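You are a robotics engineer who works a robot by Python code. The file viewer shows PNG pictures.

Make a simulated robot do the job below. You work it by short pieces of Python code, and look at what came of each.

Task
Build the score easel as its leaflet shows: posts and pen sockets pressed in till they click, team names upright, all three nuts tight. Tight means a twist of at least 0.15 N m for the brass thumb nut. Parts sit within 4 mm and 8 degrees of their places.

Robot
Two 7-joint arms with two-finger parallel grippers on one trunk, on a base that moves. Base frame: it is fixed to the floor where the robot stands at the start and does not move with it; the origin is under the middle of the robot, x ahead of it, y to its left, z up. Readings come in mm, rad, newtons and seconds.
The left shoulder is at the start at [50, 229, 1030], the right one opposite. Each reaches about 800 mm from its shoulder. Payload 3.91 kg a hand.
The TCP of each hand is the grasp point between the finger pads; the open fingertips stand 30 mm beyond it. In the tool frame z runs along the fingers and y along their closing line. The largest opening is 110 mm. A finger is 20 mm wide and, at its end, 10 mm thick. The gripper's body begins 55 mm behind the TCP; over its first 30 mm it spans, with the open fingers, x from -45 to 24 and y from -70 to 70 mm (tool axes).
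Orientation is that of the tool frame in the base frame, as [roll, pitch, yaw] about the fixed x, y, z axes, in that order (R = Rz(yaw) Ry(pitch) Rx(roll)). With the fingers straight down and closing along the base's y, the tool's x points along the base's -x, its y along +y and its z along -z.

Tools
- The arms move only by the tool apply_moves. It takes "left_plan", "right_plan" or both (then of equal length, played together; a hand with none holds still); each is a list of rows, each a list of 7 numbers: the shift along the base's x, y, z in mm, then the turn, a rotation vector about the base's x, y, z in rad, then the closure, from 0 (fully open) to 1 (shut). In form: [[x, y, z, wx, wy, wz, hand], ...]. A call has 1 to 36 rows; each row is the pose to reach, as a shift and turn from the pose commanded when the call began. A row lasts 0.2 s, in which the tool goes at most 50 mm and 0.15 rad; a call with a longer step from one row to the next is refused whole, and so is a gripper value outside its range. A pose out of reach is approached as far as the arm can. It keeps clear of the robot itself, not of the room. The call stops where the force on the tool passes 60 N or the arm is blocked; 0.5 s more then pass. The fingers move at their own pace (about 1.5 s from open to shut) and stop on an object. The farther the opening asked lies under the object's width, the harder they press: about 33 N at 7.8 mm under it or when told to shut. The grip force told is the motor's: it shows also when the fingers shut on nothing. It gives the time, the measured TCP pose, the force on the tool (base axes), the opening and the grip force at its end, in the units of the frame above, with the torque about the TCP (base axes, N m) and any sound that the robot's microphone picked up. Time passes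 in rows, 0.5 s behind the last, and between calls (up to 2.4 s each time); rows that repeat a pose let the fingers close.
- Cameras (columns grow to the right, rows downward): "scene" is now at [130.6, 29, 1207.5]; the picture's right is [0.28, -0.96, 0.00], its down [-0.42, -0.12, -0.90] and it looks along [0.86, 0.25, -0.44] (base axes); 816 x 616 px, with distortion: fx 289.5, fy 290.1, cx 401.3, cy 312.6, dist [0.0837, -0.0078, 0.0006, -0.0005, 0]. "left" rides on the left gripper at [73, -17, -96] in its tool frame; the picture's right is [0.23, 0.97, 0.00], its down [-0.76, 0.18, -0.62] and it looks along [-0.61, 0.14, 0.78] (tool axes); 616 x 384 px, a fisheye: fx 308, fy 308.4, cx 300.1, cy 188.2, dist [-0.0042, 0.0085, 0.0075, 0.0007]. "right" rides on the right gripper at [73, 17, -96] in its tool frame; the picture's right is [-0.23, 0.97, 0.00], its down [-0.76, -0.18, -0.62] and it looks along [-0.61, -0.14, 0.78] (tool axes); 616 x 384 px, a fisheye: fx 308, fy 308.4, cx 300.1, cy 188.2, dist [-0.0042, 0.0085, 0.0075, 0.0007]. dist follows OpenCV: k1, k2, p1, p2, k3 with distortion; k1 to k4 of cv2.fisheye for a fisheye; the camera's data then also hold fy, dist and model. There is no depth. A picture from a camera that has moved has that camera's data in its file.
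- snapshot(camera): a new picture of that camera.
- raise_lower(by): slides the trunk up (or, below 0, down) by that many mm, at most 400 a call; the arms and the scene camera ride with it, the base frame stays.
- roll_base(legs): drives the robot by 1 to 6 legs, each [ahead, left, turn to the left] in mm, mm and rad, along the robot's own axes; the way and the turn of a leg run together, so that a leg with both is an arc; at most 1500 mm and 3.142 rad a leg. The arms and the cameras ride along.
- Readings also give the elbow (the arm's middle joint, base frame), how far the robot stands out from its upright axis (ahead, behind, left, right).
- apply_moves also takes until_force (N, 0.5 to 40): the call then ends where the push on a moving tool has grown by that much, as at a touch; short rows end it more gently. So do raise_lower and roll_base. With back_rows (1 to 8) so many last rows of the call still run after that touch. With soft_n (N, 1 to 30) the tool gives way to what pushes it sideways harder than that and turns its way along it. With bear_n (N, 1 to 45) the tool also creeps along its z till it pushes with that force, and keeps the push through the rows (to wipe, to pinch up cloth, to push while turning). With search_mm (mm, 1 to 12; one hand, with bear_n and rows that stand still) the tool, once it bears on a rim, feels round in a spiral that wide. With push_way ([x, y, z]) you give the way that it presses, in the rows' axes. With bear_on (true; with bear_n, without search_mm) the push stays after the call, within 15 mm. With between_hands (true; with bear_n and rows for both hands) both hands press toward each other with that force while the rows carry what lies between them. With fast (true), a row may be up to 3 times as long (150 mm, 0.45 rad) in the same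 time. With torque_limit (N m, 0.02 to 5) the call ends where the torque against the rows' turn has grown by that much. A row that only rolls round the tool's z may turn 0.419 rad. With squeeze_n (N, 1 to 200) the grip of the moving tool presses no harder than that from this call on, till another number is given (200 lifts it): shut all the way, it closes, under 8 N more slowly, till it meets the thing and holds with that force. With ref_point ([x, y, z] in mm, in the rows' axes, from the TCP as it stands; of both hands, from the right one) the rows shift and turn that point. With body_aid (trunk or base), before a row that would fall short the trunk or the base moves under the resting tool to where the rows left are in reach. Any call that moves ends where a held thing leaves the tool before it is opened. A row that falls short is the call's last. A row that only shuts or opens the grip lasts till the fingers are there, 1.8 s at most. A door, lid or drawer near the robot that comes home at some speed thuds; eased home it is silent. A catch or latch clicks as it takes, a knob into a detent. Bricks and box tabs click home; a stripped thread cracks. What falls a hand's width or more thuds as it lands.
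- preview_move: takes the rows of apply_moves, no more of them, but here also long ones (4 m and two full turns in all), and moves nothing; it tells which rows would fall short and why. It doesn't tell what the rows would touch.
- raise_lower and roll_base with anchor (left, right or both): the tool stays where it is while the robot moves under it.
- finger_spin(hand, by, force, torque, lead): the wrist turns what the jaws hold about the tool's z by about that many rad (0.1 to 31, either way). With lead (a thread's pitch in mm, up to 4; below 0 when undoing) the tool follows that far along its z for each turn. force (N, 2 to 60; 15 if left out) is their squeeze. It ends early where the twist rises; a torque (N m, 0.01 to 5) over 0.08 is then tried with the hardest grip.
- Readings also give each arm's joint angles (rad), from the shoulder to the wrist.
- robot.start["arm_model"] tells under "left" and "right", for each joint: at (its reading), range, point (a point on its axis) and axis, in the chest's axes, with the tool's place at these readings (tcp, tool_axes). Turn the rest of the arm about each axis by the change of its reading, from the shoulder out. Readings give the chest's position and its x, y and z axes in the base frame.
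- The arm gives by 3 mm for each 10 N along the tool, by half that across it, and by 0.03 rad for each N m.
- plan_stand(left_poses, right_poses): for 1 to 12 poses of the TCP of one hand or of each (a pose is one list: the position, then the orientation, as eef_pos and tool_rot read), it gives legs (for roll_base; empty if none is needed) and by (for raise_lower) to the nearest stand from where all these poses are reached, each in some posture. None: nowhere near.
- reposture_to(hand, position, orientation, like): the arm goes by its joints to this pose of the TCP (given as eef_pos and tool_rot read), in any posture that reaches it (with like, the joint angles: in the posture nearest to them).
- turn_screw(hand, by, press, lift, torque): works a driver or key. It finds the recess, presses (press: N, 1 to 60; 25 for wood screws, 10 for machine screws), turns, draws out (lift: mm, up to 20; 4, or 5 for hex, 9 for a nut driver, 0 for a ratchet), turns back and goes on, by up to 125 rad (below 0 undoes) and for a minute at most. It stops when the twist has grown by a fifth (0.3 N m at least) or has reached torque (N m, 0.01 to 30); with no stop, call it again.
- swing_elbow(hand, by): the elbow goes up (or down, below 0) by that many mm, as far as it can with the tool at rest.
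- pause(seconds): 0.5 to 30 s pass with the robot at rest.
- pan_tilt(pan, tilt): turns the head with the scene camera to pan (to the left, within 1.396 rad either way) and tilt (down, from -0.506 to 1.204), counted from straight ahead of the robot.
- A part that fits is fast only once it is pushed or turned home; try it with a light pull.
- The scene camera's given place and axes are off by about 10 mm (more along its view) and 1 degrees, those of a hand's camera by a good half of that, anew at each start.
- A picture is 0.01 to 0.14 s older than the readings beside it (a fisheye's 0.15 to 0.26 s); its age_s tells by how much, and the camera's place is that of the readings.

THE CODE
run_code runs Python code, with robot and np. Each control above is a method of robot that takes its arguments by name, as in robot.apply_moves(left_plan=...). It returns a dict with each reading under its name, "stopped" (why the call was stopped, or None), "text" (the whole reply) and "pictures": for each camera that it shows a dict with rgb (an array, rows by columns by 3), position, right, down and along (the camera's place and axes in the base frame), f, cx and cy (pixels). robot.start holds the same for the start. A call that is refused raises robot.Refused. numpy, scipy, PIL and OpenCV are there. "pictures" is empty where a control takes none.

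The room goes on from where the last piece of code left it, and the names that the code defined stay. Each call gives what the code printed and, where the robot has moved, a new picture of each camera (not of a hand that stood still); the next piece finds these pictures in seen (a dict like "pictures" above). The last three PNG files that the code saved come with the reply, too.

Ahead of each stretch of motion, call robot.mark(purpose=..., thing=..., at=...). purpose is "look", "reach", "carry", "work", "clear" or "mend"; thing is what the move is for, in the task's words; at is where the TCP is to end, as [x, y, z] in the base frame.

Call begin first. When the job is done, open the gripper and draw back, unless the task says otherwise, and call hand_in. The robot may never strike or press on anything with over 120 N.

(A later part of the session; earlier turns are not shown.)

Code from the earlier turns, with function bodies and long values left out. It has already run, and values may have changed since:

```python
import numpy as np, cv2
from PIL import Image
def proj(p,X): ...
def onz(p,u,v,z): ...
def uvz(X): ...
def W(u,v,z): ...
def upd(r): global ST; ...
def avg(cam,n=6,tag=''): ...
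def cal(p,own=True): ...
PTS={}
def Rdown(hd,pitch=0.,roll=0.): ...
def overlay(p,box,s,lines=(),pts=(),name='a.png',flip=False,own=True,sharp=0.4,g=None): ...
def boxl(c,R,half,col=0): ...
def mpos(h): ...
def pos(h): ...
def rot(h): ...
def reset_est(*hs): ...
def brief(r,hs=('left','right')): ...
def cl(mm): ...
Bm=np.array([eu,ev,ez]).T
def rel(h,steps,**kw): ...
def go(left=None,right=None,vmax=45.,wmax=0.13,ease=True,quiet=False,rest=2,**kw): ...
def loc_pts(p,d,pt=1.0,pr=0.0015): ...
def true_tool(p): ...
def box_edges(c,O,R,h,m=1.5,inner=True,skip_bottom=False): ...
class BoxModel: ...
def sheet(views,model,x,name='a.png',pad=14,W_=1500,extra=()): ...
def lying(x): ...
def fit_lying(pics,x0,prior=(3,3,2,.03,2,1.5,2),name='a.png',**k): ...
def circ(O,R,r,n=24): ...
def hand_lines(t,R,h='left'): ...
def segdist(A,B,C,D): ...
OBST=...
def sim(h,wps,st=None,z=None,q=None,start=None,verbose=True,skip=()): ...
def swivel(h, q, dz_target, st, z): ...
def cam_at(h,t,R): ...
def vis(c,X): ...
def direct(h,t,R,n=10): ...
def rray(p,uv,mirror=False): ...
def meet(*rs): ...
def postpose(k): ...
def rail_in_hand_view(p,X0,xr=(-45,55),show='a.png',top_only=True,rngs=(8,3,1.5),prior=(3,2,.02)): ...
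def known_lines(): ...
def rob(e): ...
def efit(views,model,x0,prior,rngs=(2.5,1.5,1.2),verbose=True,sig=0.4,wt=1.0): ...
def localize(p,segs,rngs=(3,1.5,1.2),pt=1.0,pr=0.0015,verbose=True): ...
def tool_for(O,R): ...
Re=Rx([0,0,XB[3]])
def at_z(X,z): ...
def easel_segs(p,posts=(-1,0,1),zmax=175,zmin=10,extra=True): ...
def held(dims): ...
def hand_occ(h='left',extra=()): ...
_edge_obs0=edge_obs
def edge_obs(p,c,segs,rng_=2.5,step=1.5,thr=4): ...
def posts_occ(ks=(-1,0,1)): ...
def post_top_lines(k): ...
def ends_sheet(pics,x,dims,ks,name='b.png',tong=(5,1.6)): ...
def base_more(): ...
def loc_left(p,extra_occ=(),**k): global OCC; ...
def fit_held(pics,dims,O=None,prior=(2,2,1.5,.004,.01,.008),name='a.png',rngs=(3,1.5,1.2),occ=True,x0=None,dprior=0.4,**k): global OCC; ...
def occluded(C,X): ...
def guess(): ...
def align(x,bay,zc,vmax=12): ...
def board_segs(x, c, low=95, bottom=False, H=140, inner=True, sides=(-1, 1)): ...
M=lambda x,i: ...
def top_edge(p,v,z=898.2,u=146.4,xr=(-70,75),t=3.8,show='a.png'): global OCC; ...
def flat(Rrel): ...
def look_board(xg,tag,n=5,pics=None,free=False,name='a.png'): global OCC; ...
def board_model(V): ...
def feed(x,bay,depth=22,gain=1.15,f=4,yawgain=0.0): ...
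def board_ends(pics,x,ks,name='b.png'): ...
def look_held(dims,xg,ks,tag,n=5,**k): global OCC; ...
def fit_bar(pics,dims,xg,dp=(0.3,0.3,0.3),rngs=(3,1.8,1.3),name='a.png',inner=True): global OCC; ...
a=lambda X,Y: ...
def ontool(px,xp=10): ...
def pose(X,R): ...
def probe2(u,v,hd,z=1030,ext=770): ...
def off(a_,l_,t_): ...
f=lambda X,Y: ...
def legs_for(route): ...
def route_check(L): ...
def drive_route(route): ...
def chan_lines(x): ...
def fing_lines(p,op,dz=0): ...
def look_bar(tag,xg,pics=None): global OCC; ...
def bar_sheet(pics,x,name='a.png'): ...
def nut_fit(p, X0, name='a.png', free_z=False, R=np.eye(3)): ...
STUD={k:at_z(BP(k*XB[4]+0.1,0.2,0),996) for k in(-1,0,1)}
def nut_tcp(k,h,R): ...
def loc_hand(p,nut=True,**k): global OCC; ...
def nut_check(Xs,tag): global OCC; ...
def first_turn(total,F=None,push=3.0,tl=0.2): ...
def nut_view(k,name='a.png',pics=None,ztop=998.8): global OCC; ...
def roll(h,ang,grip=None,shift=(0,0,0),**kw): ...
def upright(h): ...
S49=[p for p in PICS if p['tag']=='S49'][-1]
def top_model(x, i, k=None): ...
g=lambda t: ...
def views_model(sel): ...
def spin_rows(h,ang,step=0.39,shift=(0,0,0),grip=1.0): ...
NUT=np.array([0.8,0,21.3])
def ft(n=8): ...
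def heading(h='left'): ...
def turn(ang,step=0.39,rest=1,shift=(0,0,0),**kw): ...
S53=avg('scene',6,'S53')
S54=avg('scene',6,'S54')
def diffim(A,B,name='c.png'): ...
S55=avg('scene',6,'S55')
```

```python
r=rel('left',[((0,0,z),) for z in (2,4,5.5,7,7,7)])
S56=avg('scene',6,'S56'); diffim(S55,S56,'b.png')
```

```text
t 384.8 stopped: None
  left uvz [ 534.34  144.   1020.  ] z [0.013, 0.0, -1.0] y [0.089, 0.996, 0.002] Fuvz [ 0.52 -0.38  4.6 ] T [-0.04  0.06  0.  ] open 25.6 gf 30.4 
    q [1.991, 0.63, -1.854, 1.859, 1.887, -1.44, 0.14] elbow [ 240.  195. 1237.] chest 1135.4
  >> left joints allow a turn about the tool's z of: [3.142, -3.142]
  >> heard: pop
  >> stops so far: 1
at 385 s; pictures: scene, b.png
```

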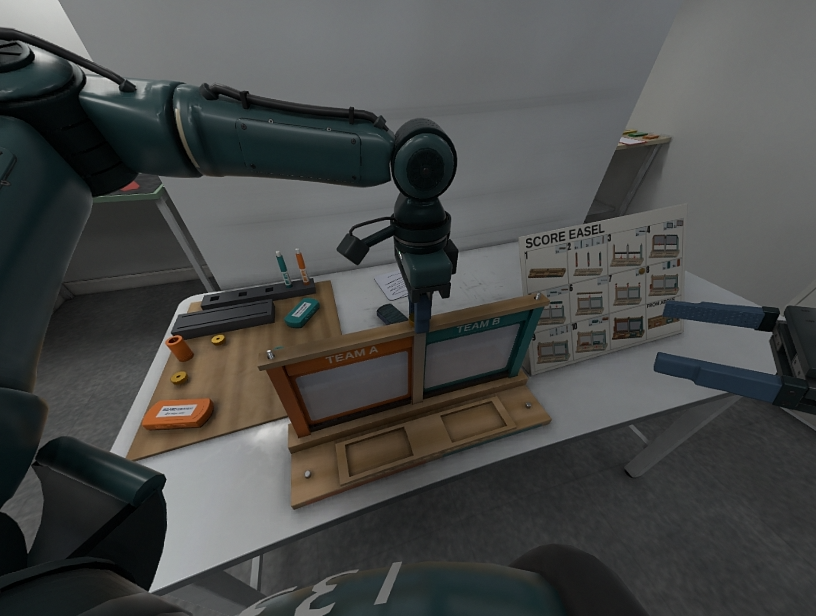

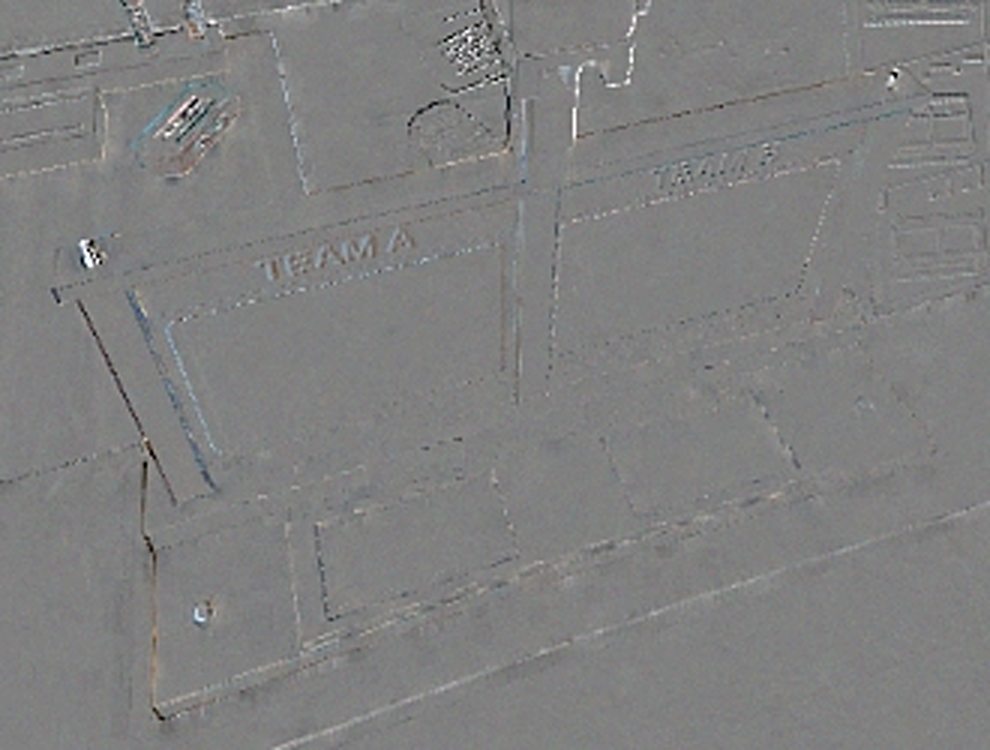

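```python
S57=avg('scene',16,'S57'); R57=avg('right',16,'R57'); L57=avg('left',8,'L57')
S49=g('S49'); R49=g('R49'); Sq=g('Sq'); Rq=g('Rq')
def edge_shift(pa,pb,segs,rng=2.0):
    # signed normal offsets (px) of edges against the model, camera = that of pa for both pictures
    out=[]
    c=cal(pa)
    for s in segs:
        v=[]
        for p in(pa,pb):
            e=_edge_obs0(p,c,[s],rng,0.7,3); d={round(o[1],4):((np.array(o[2])-proj(c,np.array(s[0])*(1-o[1])+np.array(s[1])*o[1]))@o[3],o[3]) for o in e}; v.append(d)
        k=[t for t in v[0] if t in v[1]]
        if len(k)<4: out.append(None); continue
        dd=np.array([v[1][t][0]-v[0][t][0] for t in k]); n=v[0][k[len(k)//2]][1]; M=(np.array(s[0])+np.array(s[1]))/2
        J=np.array([(proj(c,M+a)-proj(c,M))@n for a in Bm.T]); out.append((np.median(dd),1.25*np.std(dd)/np.sqrt(len(dd)/2),J,len(k)))
    return out
E={'bar front bottom L':[W(345,131.2,974.3),W(400,131.4,974.3)],'bar back top L':[W(420,155.4,984.3),W(470,155.6,984.3)],'bar front bottom R':[W(660,132.4,974.3),W(725,132.7,974.3)],'bar back top R':[W(600,156.2,984.3),W(690,156.5,984.3)],
'stripA bottom L':[W(350,136.4,945.7),W(400,136.6,945.7)],'stripA bottom R':[W(460,136.8,945.7),W(505,137,945.7)],'stripB bottom L':[W(560,137.3,945.7),W(610,137.5,945.7)],'stripB bottom R':[W(660,137.7,945.7),W(715,137.9,945.7)],
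'railA foot L':[W(345,136,789.4),W(410,136.3,789.4)],'railA foot R':[W(450,136.4,789.4),W(515,136.7,789.4)],'railB foot L':[W(552,136.9,789.4),W(620,137.1,789.4)],'railB foot R':[W(660,137.3,789.4),W(722,137.5,789.4)],
'ridge front L':[W(330,121,789.4),W(420,121.3,789.4)],'ridge front M':[W(490,121.5,789.4),W(580,121.9,789.4)],'ridge front R':[W(650,122.2,789.4),W(740,122.5,789.4)],
'postL left':[W(316.2,133,820),W(316.2,133,960)],'postR right':[W(751.7,134.5,820),W(751.7,134.5,960)],'postM right':[W(543.9,133.8,820),W(543.9,133.8,950)],'table edge':[W(450,14,751),W(700,14,751)]}
overlay(S57,(240,270,570,520),4,list(E.values()),name='a.png'); overlay(R57,(110,20,430,250),4,list(E.values()),name='b.png')
def report(pa,pb):
    print(pa['tag'],'->',pb['tag'])
    for n,o in zip(E,edge_shift(pa,pb,list(E.values()))):
        if o is not None: print('  %-20s %6.2f px +-%.2f  as z: %6.2f mm | as v: %6.2f  J %s n%d'%(n,o[0],o[1],o[0]/o[2][2],o[0]/o[2][1],o[2].round(2).tolist(),o[3]))
report(S49,S57); report(R49,R57); report(S55,S57)
```

```text
S49 -> S57
  bar front bottom L    -1.05 px +-0.05  as z:   2.10 mm | as v:   1.97  J [0.0, -0.53, -0.5] n61
  bar back top L        -0.80 px +-0.04  as z:   1.64 mm | as v:   1.72  J [0.0, -0.47, -0.49] n49
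  bar front bottom R    -0.08 px +-0.07  as z:   0.20 mm | as v:   0.18  J [0.0, -0.46, -0.43] n53
  bar back top R        -0.19 px +-0.03  as z:   0.43 mm | as v:   0.46  J [0.0, -0.43, -0.45] n73
  stripB bottom L       -0.53 px +-0.04  as z:   1.29 mm | as v:   1.13  J [0.0, -0.47, -0.41] n41
  stripB bottom R       -0.31 px +-0.10  as z:   0.79 mm | as v:   0.69  J [0.0, -0.45, -0.4] n43
  railA foot L          -0.29 px +-0.03  as z:   0.95 mm | as v:   0.57  J [0.0, -0.51, -0.3] n55
  railA foot R          -0.11 px +-0.02  as z:   0.37 mm | as v:   0.22  J [0.0, -0.48, -0.29] n49
  railB foot L          -0.45 px +-0.04  as z:   1.60 mm | as v:   0.96  J [0.0, -0.47, -0.28] n47
  railB foot R          -0.32 px +-0.04  as z:   1.18 mm | as v:   0.71  J [0.0, -0.45, -0.27] n40
  ridge front L         -0.40 px +-0.03  as z:   1.32 mm | as v:   0.75  J [0.0, -0.53, -0.3] n78
  ridge front M         -0.28 px +-0.02  as z:   0.99 mm | as v:   0.56  J [0.0, -0.5, -0.28] n67
  ridge front R         -0.24 px +-0.03  as z:   0.90 mm | as v:   0.51  J [0.0, -0.47, -0.27] n60
  postL left             0.18 px +-0.02  as z: 20353.43 mm | as v:   0.70  J [0.72, 0.26, 0.0] n83
  postR right           -0.18 px +-0.02  as z: -6828.92 mm | as v:   0.38  J [0.41, -0.46, 0.0] n80
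  postM right            0.02 px +-0.08  as z: -17599.97 mm | as v:  -0.07  J [0.54, -0.22, -0.0] n69
  table edge            -0.14 px +-0.01  as z:   0.61 mm | as v:   0.20  J [-0.0, -0.68, -0.22] n182
R49 -> R57
  bar front bottom L    -0.34 px +-0.06  as z:   0.73 mm | as v:   0.96  J [0.0, -0.35, -0.46] n20
  bar back top L        -0.13 px +-0.33  as z:   0.24 mm | as v:   0.38  J [0.0, -0.34, -0.54] n22
  bar front bottom R     0.25 px +-0.03  as z:  -0.31 mm | as v:  -0.41  J [0.0, -0.61, -0.81] n79
  bar back top R         0.15 px +-0.03  as z:  -0.20 mm | as v:  -0.32  J [0.0, -0.48, -0.76] n80
  stripA bottom L       -0.03 px +-0.02  as z:   0.07 mm | as v:   0.08  J [0.0, -0.37, -0.43] n7
  stripB bottom L       -0.54 px +-0.04  as z:   0.90 mm | as v:   1.05  J [0.01, -0.52, -0.6] n6
  railA foot L          -0.09 px +-0.01  as z:   0.33 mm | as v:   0.20  J [0.0, -0.43, -0.26] n28
  railA foot R           0.04 px +-0.02  as z:  -0.14 mm | as v:  -0.09  J [0.0, -0.48, -0.3] n37
  railB foot L          -0.31 px +-0.03  as z:   0.92 mm | as v:   0.57  J [0.0, -0.54, -0.33] n50
  railB foot R          -0.17 px +-0.03  as z:   0.46 mm | as v:   0.28  J [0.0, -0.61, -0.37] n57
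  ridge front L         -0.13 px +-0.02  as z:   0.52 mm | as v:   0.29  J [0.0, -0.44, -0.25] n39
  ridge front M         -0.09 px +-0.03  as z:   0.30 mm | as v:   0.17  J [0.0, -0.53, -0.3] n59
  ridge front R         -0.10 px +-0.03  as z:   0.27 mm | as v:   0.16  J [0.0, -0.63, -0.36] n85
  postL left             0.26 px +-0.03  as z: -1816.35 mm | as v:   0.55  J [0.18, 0.48, -0.0] n90
  postR right            0.16 px +-0.02  as z:  50.21 mm | as v:   0.36  J [0.81, 0.45, 0.0] n110
  postM right            0.94 px +-0.02  as z: -176076.03 mm | as v:   1.60  J [0.37, 0.59, -0.0] n107
  table edge            -0.09 px +-0.02  as z:   0.68 mm | as v:   0.15  J [-0.0, -0.63, -0.14] n149
S55 -> S57
  bar front bottom L    -0.06 px +-0.01  as z:   0.12 mm | as v:   0.11  J [0.0, -0.53, -0.5] n61
  bar back top L        -0.07 px +-0.02  as z:   0.15 mm | as v:   0.16  J [0.0, -0.47, -0.49] n49
  bar front bottom R    -0.08 px +-0.05  as z:   0.18 mm | as v:   0.17  J [0.0, -0.46, -0.43] n53
  bar back top R        -0.11 px +-0.02  as z:   0.25 mm | as v:   0.27  J [0.0, -0.43, -0.45] n73
  stripA bottom L       -0.00 px +-0.01  as z:   0.01 mm | as v:   0.01  J [0.0, -0.52, -0.46] n11
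  stripA bottom R       -0.02 px +-0.01  as z:   0.04 mm | as v:   0.04  J [0.0, -0.49, -0.43] n18
  stripB bottom L       -0.11 px +-0.02  as z:   0.26 mm | as v:   0.23  J [0.0, -0.47, -0.41] n41
  stripB bottom R       -0.07 px +-0.02  as z:   0.19 mm | as v:   0.16  J [0.0, -0.45, -0.4] n43
  railA foot L           0.02 px +-0.00  as z:  -0.05 mm | as v:  -0.03  J [0.0, -0.51, -0.3] n55
  railA foot R           0.00 px +-0.01  as z:  -0.01 mm | as v:  -0.00  J [0.0, -0.48, -0.29] n49
  railB foot L          -0.02 px +-0.01  as z:   0.09 mm | as v:   0.05  J [0.0, -0.47, -0.28] n47
  railB foot R          -0.05 px +-0.01  as z:   0.18 mm | as v:   0.11  J [0.0, -0.45, -0.27] n40
  ridge front L          0.05 px +-0.02  as z:  -0.16 mm | as v:  -0.09  J [0.0, -0.53, -0.3] n78
  ridge front M          0.01 px +-0.01  as z:  -0.04 mm | as v:  -0.02  J [0.0, -0.5, -0.28] n67
  ridge front R         -0.02 px +-0.02  as z:   0.09 mm | as v:   0.05  J [0.0, -0.47, -0.27] n60
  postL left            -0.35 px +-0.02  as z: -38320.66 mm | as v:  -1.32  J [0.72, 0.26, 0.0] n83
  postR right           -0.01 px +-0.01  as z: -248.32 mm | as v:   0.01  J [0.41, -0.46, 0.0] n80
  postM right           -0.02 px +-0.13  as z: 20815.58 mm | as v:   0.09  J [0.54, -0.22, -0.0] n69
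  table edge             0.06 px +-0.00  as z:  -0.26 mm | as v:  -0.08  J [-0.0, -0.68, -0.22] n204
at 385 s; pictures: a.png, b.png
```

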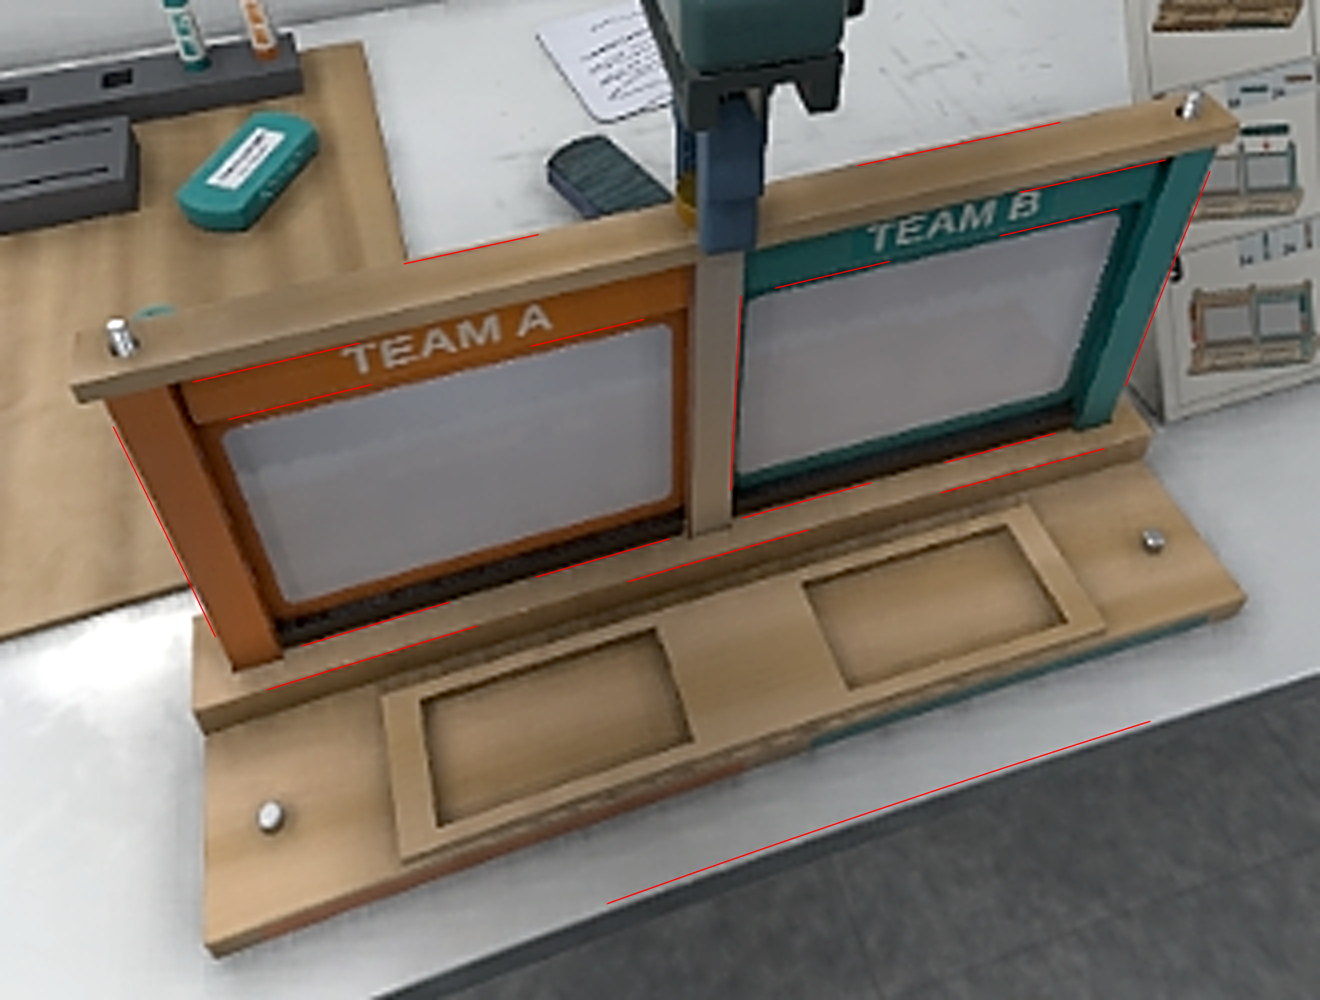

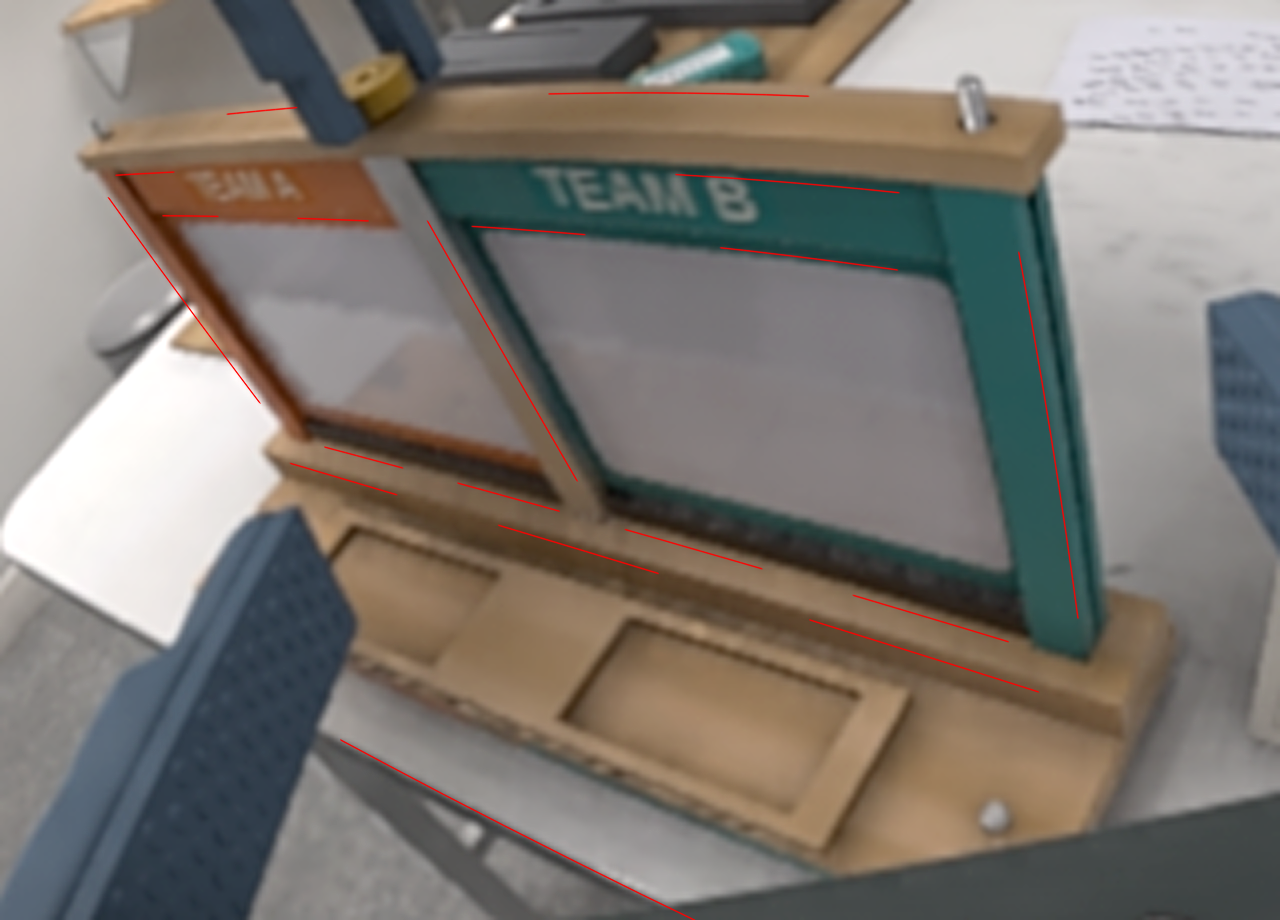

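```python
robot.mark(purpose='mend',thing='middle post',at=[float(a) for a in pos('left')])
r=turn(-1.4,step=0.3,rest=0,shift=(0,0,2.0))
r=rel('left',[((0,0,z),) for z in (2,4,5.5,5.5)],until_force=9)
```

```text
Traceback (most recent call last):
  File "code181", line 2, in <module>
    r=turn(-1.4,step=0.3,rest=0,shift=(0,0,2.0))
  File "code173", line 3, in turn
    r=upd(robot.apply_moves(left_plan=rows,ref_point=[float(v) for v in rot('left')@np.r_[NUT[:2],0]],**kw)); reset_est('left'); brief(r,('left',)); print('turned',np.unwrap([h0,heading()])@[1,-1]); return r
          ~~~~~~~~~~~~~~~~~^^^^^^^^^^^^^^^^^^^^^^^^^^^^^^^^^^^^^^^^^^^^^^^^^^^^^^^^^^^^^^^^^^^^^^^^^^^^^^^^
Refused: row 1 steps farther than a row can; nothing moved
at 385 s; pictures: scene
```

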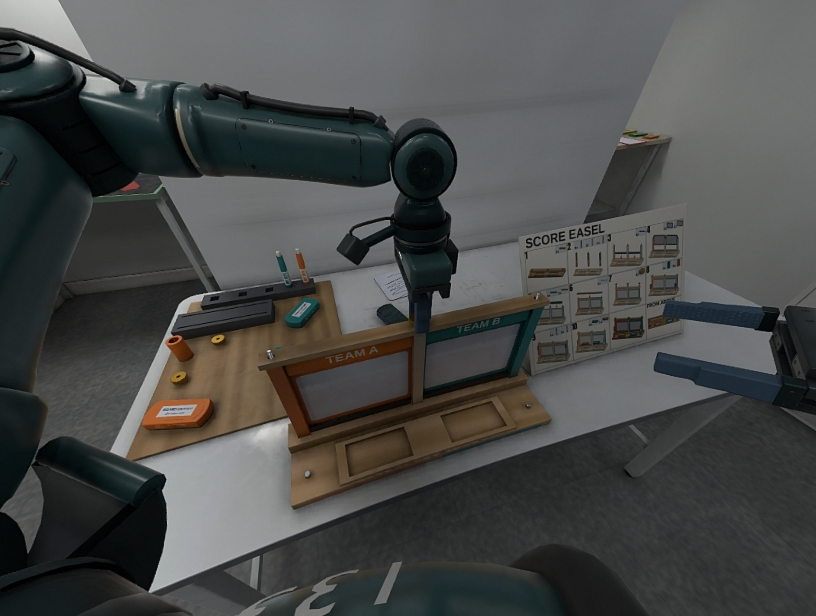

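```python
w=upright('left'); print(w)
rows=[[float(v) for v in np.r_[0,0,7.0*(i+1)/10,0,0,1.4*(i+1)/10,1.0]] for i in range(10)]
r=upd(robot.apply_moves(left_plan=rows+[rows[-1]],ref_point=[float(v) for v in rot('left')@np.r_[NUT[:2],0]])); reset_est('left'); brief(r,('left',)); print(np.degrees(heading()))
S58=avg('scene',6,'S58'); diffim(S57,S58,'b.png')
```

```text
[-0.    0.01  0.  ]
t 387.2 stopped: None
  left uvz [ 533.99  146.08 1020.8 ] z [0.004, 0.008, -1.0] y [-0.967, 0.254, -0.002] Fuvz [ -1.33  -1.6  -10.8 ] T [ 0.01 -0.06 -0.03] open 25.6 gf 30.6 
    q [2.101, 0.592, -1.988, 1.857, 1.957, -1.361, 1.513] elbow [ 240.  186. 1264.] chest 1136.3
  >> left joints allow a turn about the tool's z of: [4.538, -1.745]
  >> heard: snap
  >> stops so far: 1
75.30829533660355
at 387 s; pictures: scene, left, b.png
```

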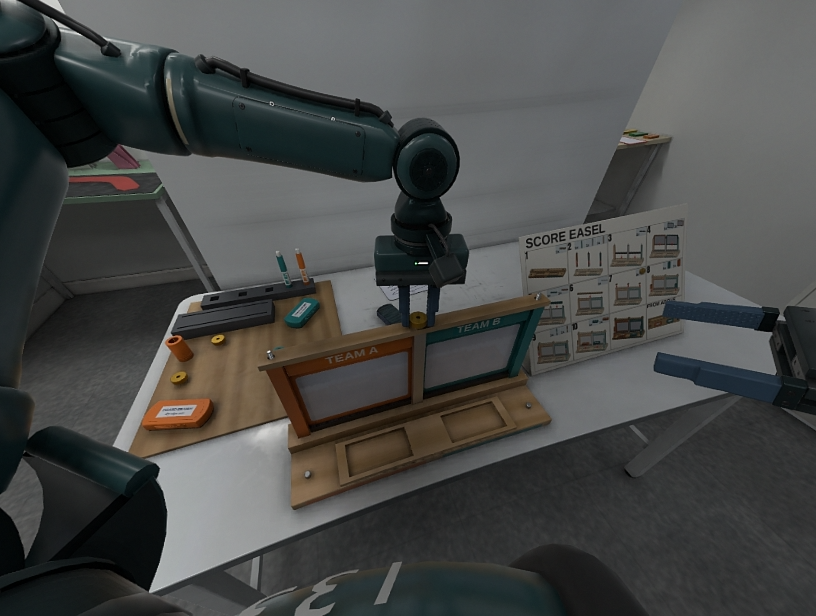

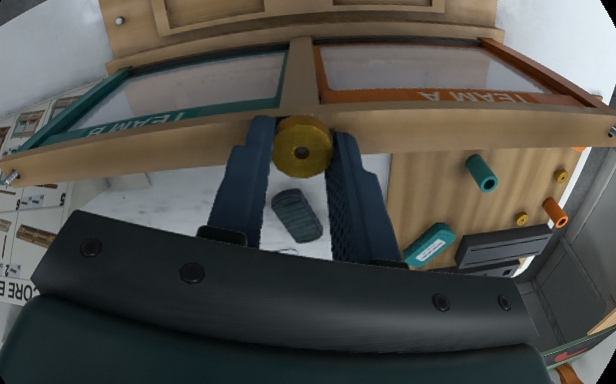

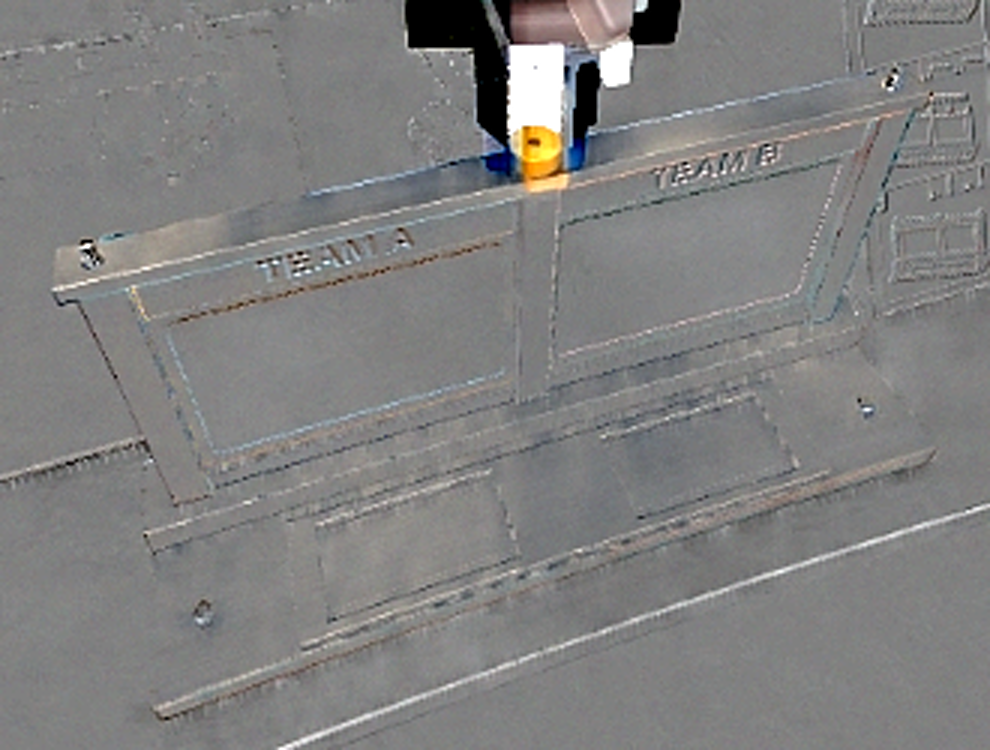

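```python
robot.mark(purpose='clear',thing='brass thumb nut',at=[float(a) for a in at_z(pos('left'),1062)])
r=rel('left',[((0,0,-2),),((0,0,-4),),((0,0,-4),None,cl(44))])
OBST['nutM']=(W(534,143.7,990),W(534,143.7,992),14); OBST['tsock']=(W(284,329,760),W(284,329,800),14)
nC=uvz(PTS['nutC']); p0=pos('left'); print(nC)
for hd in (150,170):
    Rn=Rdown(hd)
    wps=[(at_z(p0,1062),Rdown(76)),(W(200,300,1040),Rdown(130)),(W(nC[0],nC[1],900),Rn),(W(nC[0],nC[1],789),Rn),(W(nC[0],nC[1],900),Rn),(W(220,260,1060),Rn),(W(326,143,1068),Rn),(W(326,143,1023),Rn)]
    sim('left',wps)
```

```text
t 388.3 stopped: None
  left uvz [ 535.5   145.45 1021.  ] z [0.006, 0.008, -1.0] y [-0.967, 0.254, -0.004] Fuvz [0.19 0.46 0.9 ] T [ 0.01  0.01 -0.01] open 44.1 gf 0.0 
    q [2.101, 0.593, -1.986, 1.857, 1.957, -1.363, 1.511] elbow [ 240.  186. 1264.] chest 1136.4
  >> left joints allow a turn about the tool's z of: [4.538, -1.745]
  >> stops so far: 1
[ 77.62 362.99 771.26]
  at [ 536.  145. 1062.] q [ 2.16  0.59 -1.94  1.81  2.04 -1.45  1.49] elbow [ 238.  176. 1279.] err 0.000
  at [ 200.  300. 1040.] q [ 2.45  1.56 -2.16  1.8   1.64 -1.86  1.58] elbow [  -8.  101. 1144.] err 0.000
  at [ 78. 363. 900.] q [ 2.31  1.68 -2.37  1.42  1.51 -1.5   1.46] elbow [ -23.   81. 1112.] err 0.000
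  at [ 78. 363. 789.] q [ 1.95  1.49 -2.55  1.29  1.79 -1.01  1.41] elbow [   5.  116. 1135.] err 0.000
  at [ 78. 363. 900.] q [ 2.22  1.67 -2.29  1.42  1.52 -1.49  1.46] elbow [ -24.   81. 1116.] err 0.000
  at [ 220.  260. 1060.] q [ 2.4   1.58 -2.02  1.94  1.71 -1.93  2.08] elbow [ -10.   99. 1143.] err 0.000
  at [ 326.  143. 1068.] q [ 2.41  1.32 -1.99  2.29  1.97 -1.74  2.64] elbow [  31.  132. 1200.] err 0.000
  at [ 326.  143. 1023.] q [ 2.32  1.36 -2.06  2.35  1.85 -1.65  2.64] elbow [  27.  132. 1185.] err 0.000
  margin (np.float64(0.02), 3) maxerr 0.000 {'body': (26, 'osock', [78.0, 363.0, 789.0])}
  at [ 536.  145. 1062.] q [ 2.16  0.59 -1.94  1.81  2.04 -1.45  1.49] elbow [ 238.  176. 1279.] err 0.000
  at [ 200.  300. 1040.] q [ 2.45  1.56 -2.16  1.8   1.64 -1.86  1.58] elbow [  -8.  101. 1144.] err 0.000
  at [ 78. 363. 900.] q [ 2.31  1.68 -2.37  1.42  1.51 -1.5   1.81] elbow [ -23.   81. 1112.] err 0.000
  at [ 78. 363. 789.] q [ 1.95  1.49 -2.55  1.29  1.79 -1.01  1.76] elbow [   5.  116. 1135.] err 0.000
  at [ 78. 363. 900.] q [ 2.22  1.67 -2.29  1.42  1.52 -1.49  1.81] elbow [ -24.   81. 1116.] err 0.000
  at [ 220.  260. 1060.] q [ 2.4   1.58 -2.02  1.94  1.71 -1.93  2.43] elbow [ -10.   99. 1143.] err 0.000
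  at [ 326.  143. 1068.] q [ 2.49  1.31 -2.08  2.29  1.98 -1.72  2.98] elbow [  30.  129. 1206.] err 0.001
  at [ 326.  143. 1023.] q [ 2.47  1.34 -2.22  2.35  1.86 -1.61  2.98] elbow [  26.  128. 1196.] err 0.001
  margin (np.float64(0.02), 3) maxerr 0.001 {'body': (24, 'osock', [78.0, 363.0, 789.0])}
at 388 s; pictures: scene, left
```

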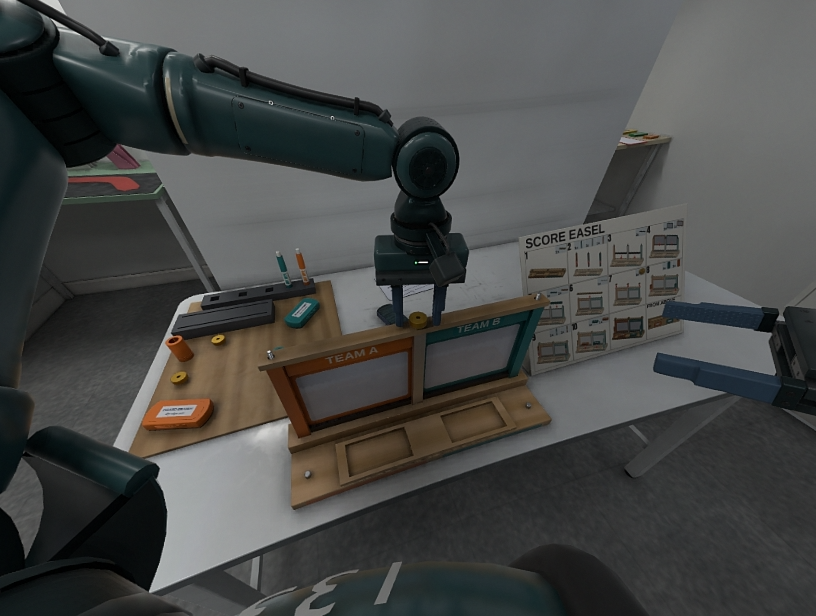

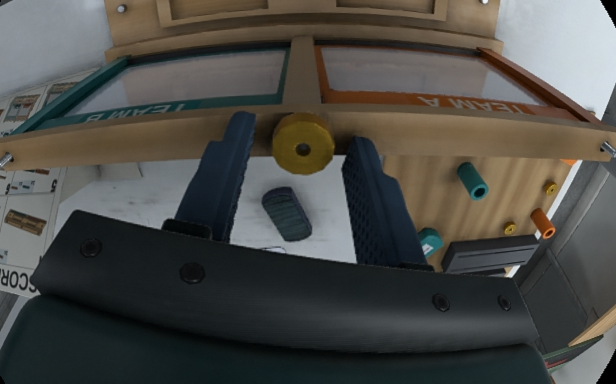

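```python
Rn=Rdown(140)
go(left=[(at_z(p0,1064),Rdown(76))],rest=0,quiet=True)
robot.mark(purpose='reach',thing='brass thumb nut',at=[float(a) for a in W(nC[0],nC[1],789.5)])
r=go(left=[(W(200,300,1040),Rdown(120)),(W(nC[0],nC[1],900),Rn),(W(nC[0],nC[1],822),Rn)])
def over_nut(X0,tag):
    L=avg('left',6,tag); t,R=true_tool(L); X=nut_fit(L,at_z(X0,770.5)); d=uvz(X)-uvz(t); print(uvz(t),uvz(X),d,'in tool',R.T@(X-t)); return d,X,L
d,X,L=over_nut(PTS['nutC'],'L60')
```

```text
t 392.7 stopped: None
  left uvz [ 77.26 363.07 821.6 ] z [-0.0, -0.003, -1.0] y [-0.64, -0.769, 0.003] Fuvz [ 0.13 -0.48  0.6 ] T [0.01 0.02 0.01] open 44.1 gf 0.1 
    q [1.99, 1.566, -2.417, 1.344, 1.677, -1.157, 1.267] elbow [  -9.  100. 1132.] chest 1136.8
  >> left joints allow a turn about the tool's z of: [4.189, -1.745]
  >> stops so far: 1
[ 77.47 364.03 820.59] [ 75.51 364.2  770.5 ] [ -1.96   0.17 -50.09] in tool [-1.64  0.97 50.09]
at 393 s; pictures: scene, left, a.png
```

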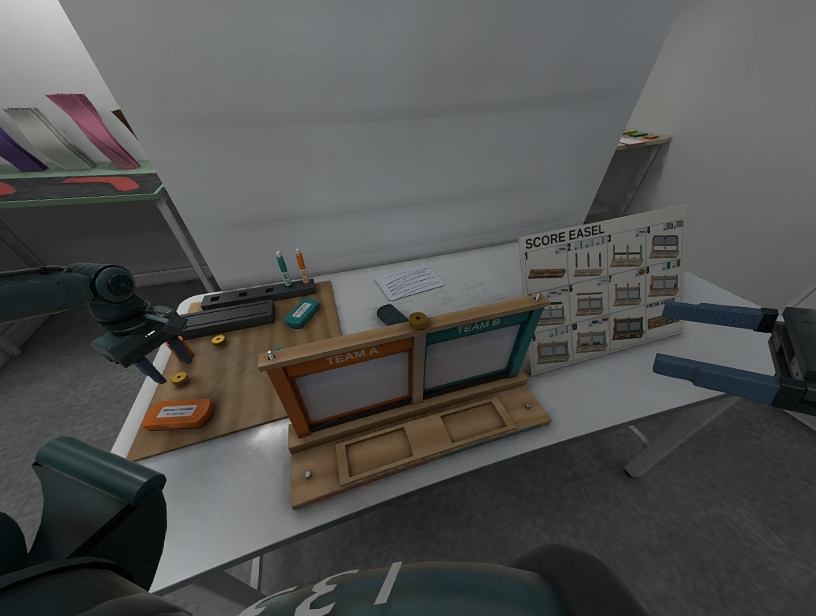

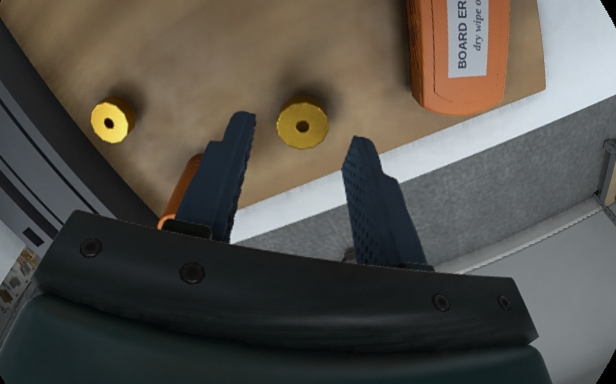

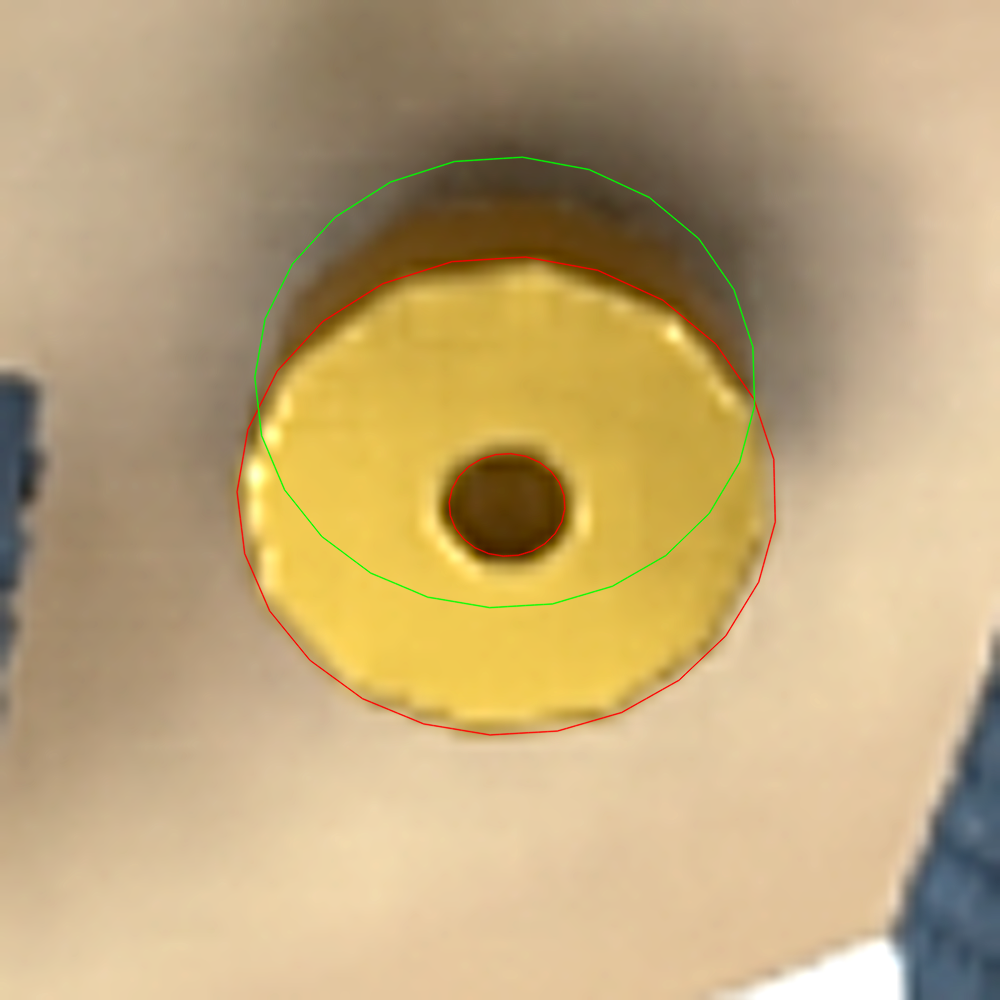

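```python
def grip_nut(d,X,tag):
    global NUT
    r=rel('left',[((d[0]*0.85,d[1]*0.85,-z),) for z in (6,14,21,26,29,30.5,30.5)],until_force=3,quiet=True); print(r['stopped'])
    r=rel('left',[((0,0,0),None,1.0)]*2)
    L=avg('left',6,tag); t,R=true_tool(L); zt=0.5*(t[2]+mpos('left')[2])-770.5; X=nut_fit(L,at_z(X,t[2]-zt),'b.png'); NUT=R.T@(X-t); print('NUT',NUT); return r
r=grip_nut(d,X,'L61')
assert 24<r['left_opening']<29
p0=pos('left'); tp=nut_tcp(-1,38,Rn)
wps=[(at_z(p0,900),Rn),(W(200,275,1058),Rn),(tp,)]; sim('left',wps)
robot.mark(purpose='carry',thing='brass thumb nut',at=[float(a) for a in nut_tcp(-1,-8,Rn)])
r=go(left=wps)
def over_stud(k,tag):
    global UV0
    L=avg('left',6,tag); loc_hand(L,rngs=(4,2,1.2)); t,R=true_tool(L); uv=proj(cal(L),STUD[k]).astype(int); UV0=(uv[0]-30,uv[1]-30)
    ims=[overlay(L,(uv[0]-30,uv[1]-30,uv[0]+30,uv[1]+70),10,l,name=None) for l in([circ(STUD[k],np.eye(3),2.2),(circ(at_z(STUD[k],984),np.eye(3),4.25),1),(circ(t+R@NUT,R,13.5),3),(circ(t+R@NUT,R,3.1),3)],[])]
    Image.fromarray(np.hstack(ims)).save('a.png'); return L
L62=over_stud(-1,'L62')
```

```text
None
t 395.6 stopped: None
  left uvz [ 77.69 360.7  793.7 ] z [0.001, -0.002, -1.0] y [-0.642, -0.767, 0.001] Fuvz [-0.1   0.39 -0.3 ] T [ 0.03 -0.02 -0.02] open 26.1 gf 33.1 
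    q [1.904, 1.518, -2.452, 1.309, 1.749, -1.049, 1.246] elbow [  -1.  107. 1131.] chest 1133.5
  >> left joints allow a turn about the tool's z of: [4.189, -1.745]
  >> stops so far: 1
NUT [-2.05 -0.09 23.32]
  at [ 78. 361. 900.] q [ 2.13  1.67 -2.2   1.43  1.53 -1.49  1.29] elbow [ -25.   79. 1115.] err 0.000
  at [ 200.  275. 1058.] q [ 2.32  1.6  -1.93  1.88  1.68 -1.95  1.82] elbow [ -13.   95. 1136.] err 0.000
  at [ 328.  142. 1072.] q [ 2.34  1.32 -1.89  2.28  1.99 -1.77  2.48] elbow [  35.  135. 1195.] err 0.000
  margin (np.float64(0.06), 6) maxerr 0.000 {'body': (52, 'osock', [78.0, 361.0, 815.0])}
t 398.9 stopped: None
  left uvz [ 328.83  142.46 1072.8 ] z [-0.003, 0.001, -1.0] y [-0.641, -0.768, 0.002] Fuvz [-0.28  1.06 -0.4 ] T [-0.02 -0.01 -0.01] open 26.0 gf 32.7 
    q [2.157, 1.326, -1.709, 2.285, 1.965, -1.805, 2.506] elbow [  38.  141. 1186.] chest 1137.4
  >> left joints allow a turn about the tool's z of: [5.411, -0.524]
  >> stops so far: 1
loc L62 34 med 0.30 [ 1.7  -0.71 -0.5 ] [0.02 0.03 0.02]
at 399 s; pictures: scene, left, b.png, a.png
```

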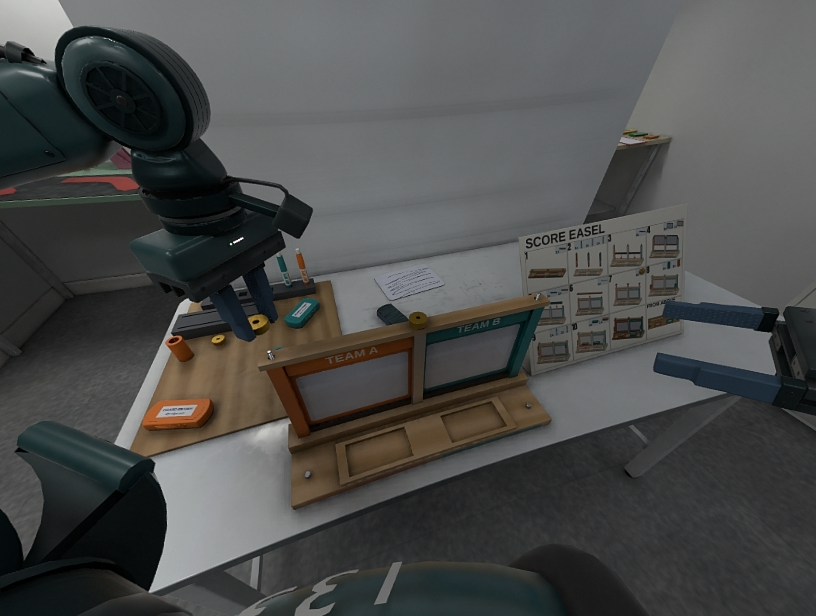

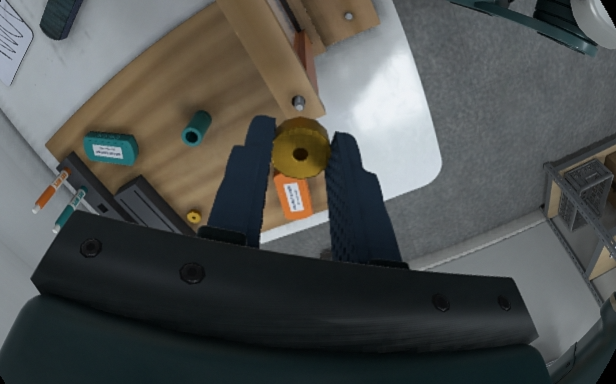

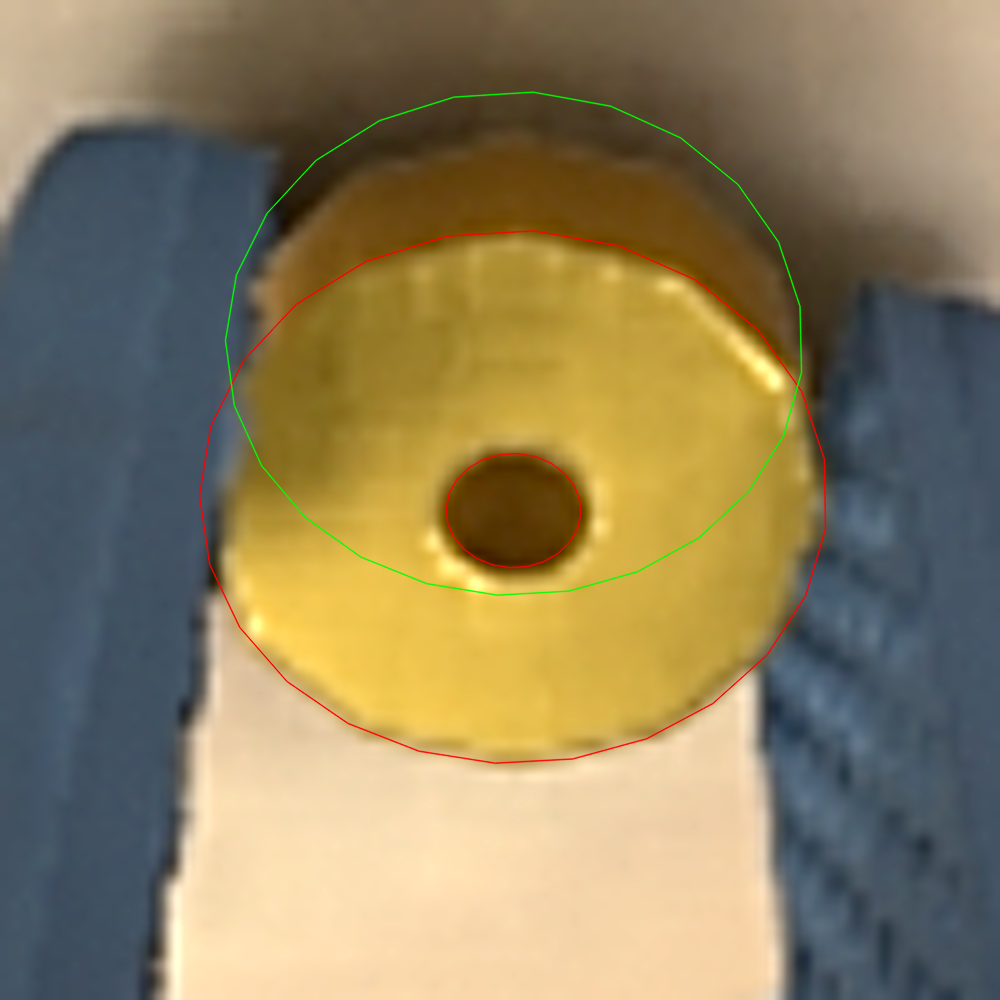

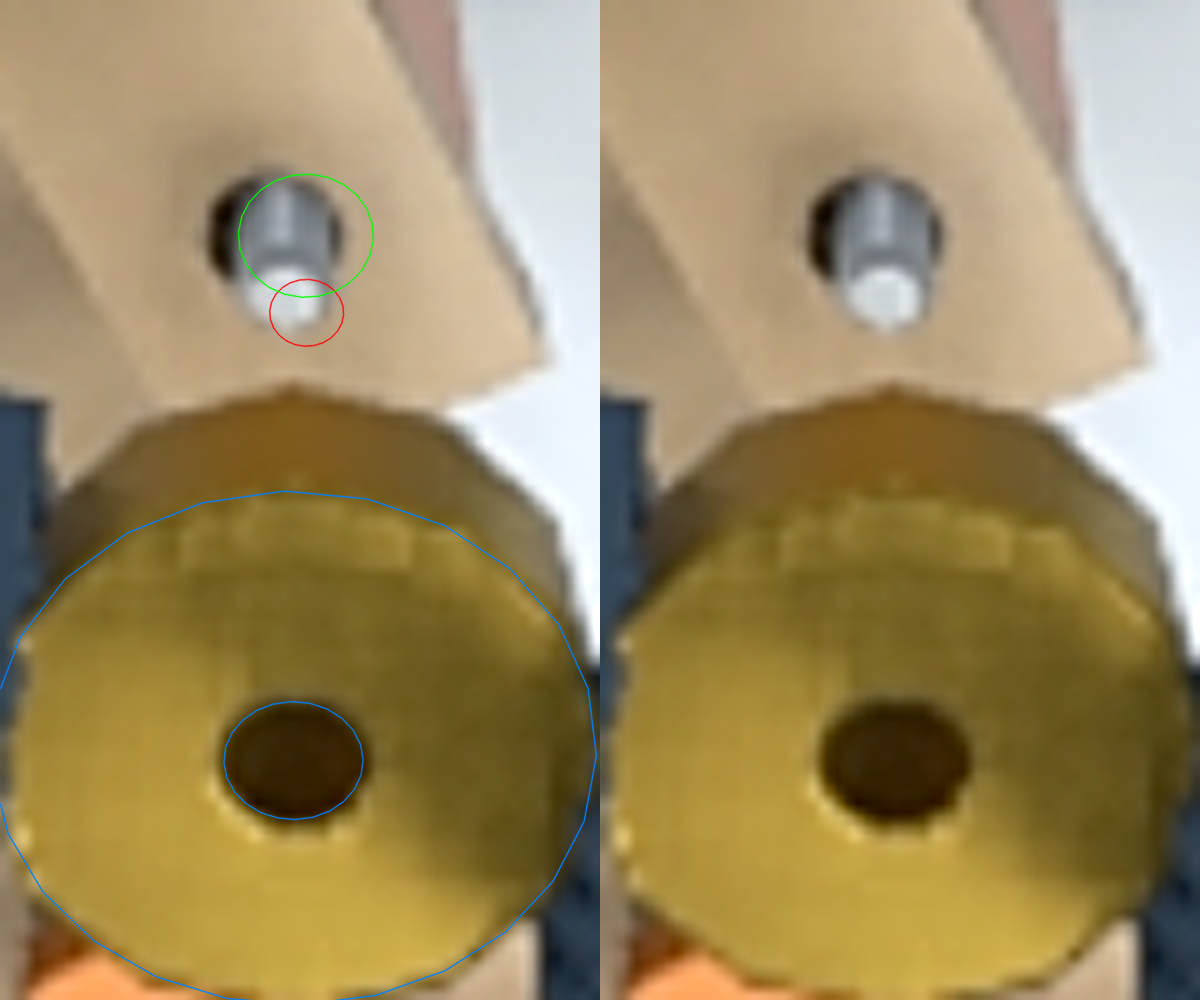

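```python
def stud_offset(L,X,Y):
    px=(UV0[0]+(X+.5)/10-.5,UV0[1]+(Y+.5)/10-.5); t,R=true_tool(L); Xs=onz(cal(L),*px,996); N=t+R@(NUT+[0,0,14.8]); d=uvz(Xs)-uvz(N); print(uvz(Xs),uvz(N),d); return Xs,d
XsL,d=stud_offset(L62,287,297); pA=mpos('left').copy()
h=-d[2]-3.5
r=rel('left',[((d[0],d[1],-z),) for z in (8,18,h-6,h-1.5,h,h,h)])
d2,L63=nut_check(XsL,'63')
t,R=true_tool(L63)
bar_ls=boxl(W(533.8,143.8,979.3),Re,[223.9,12,4.9])
Image.fromarray(np.hstack([overlay(p,(230,20,380,170),5,bar_ls,name=None) for p in(L62,L63)])).save('b.png')
```

```text
[327.55 143.49 996.  ] [ 328.08  142.76 1034.31] [ -0.53   0.73 -38.31]
t 400.4 stopped: None
  left uvz [ 327.41  143.12 1036.6 ] z [-0.004, 0.001, -1.0] y [-0.641, -0.768, 0.002] Fuvz [ 0.15 -0.17 -0.7 ] T [ 0.01 -0.01 -0.01] open 26.0 gf 32.9 
    q [2.077, 1.363, -1.749, 2.335, 1.866, -1.733, 2.498] elbow [  34.  141. 1174.] chest 1137.4
  >> left joints allow a turn about the tool's z of: [5.411, -0.524]
  >> stops so far: 1
loc L63 37 med 0.30 [ 0.76 -0.32 -0.22] [0.01 0.01 0.01]
stud - nut bottom [ 1.68 -0.91 -2.22]
at 400 s; pictures: scene, left, a.png, b.png
```

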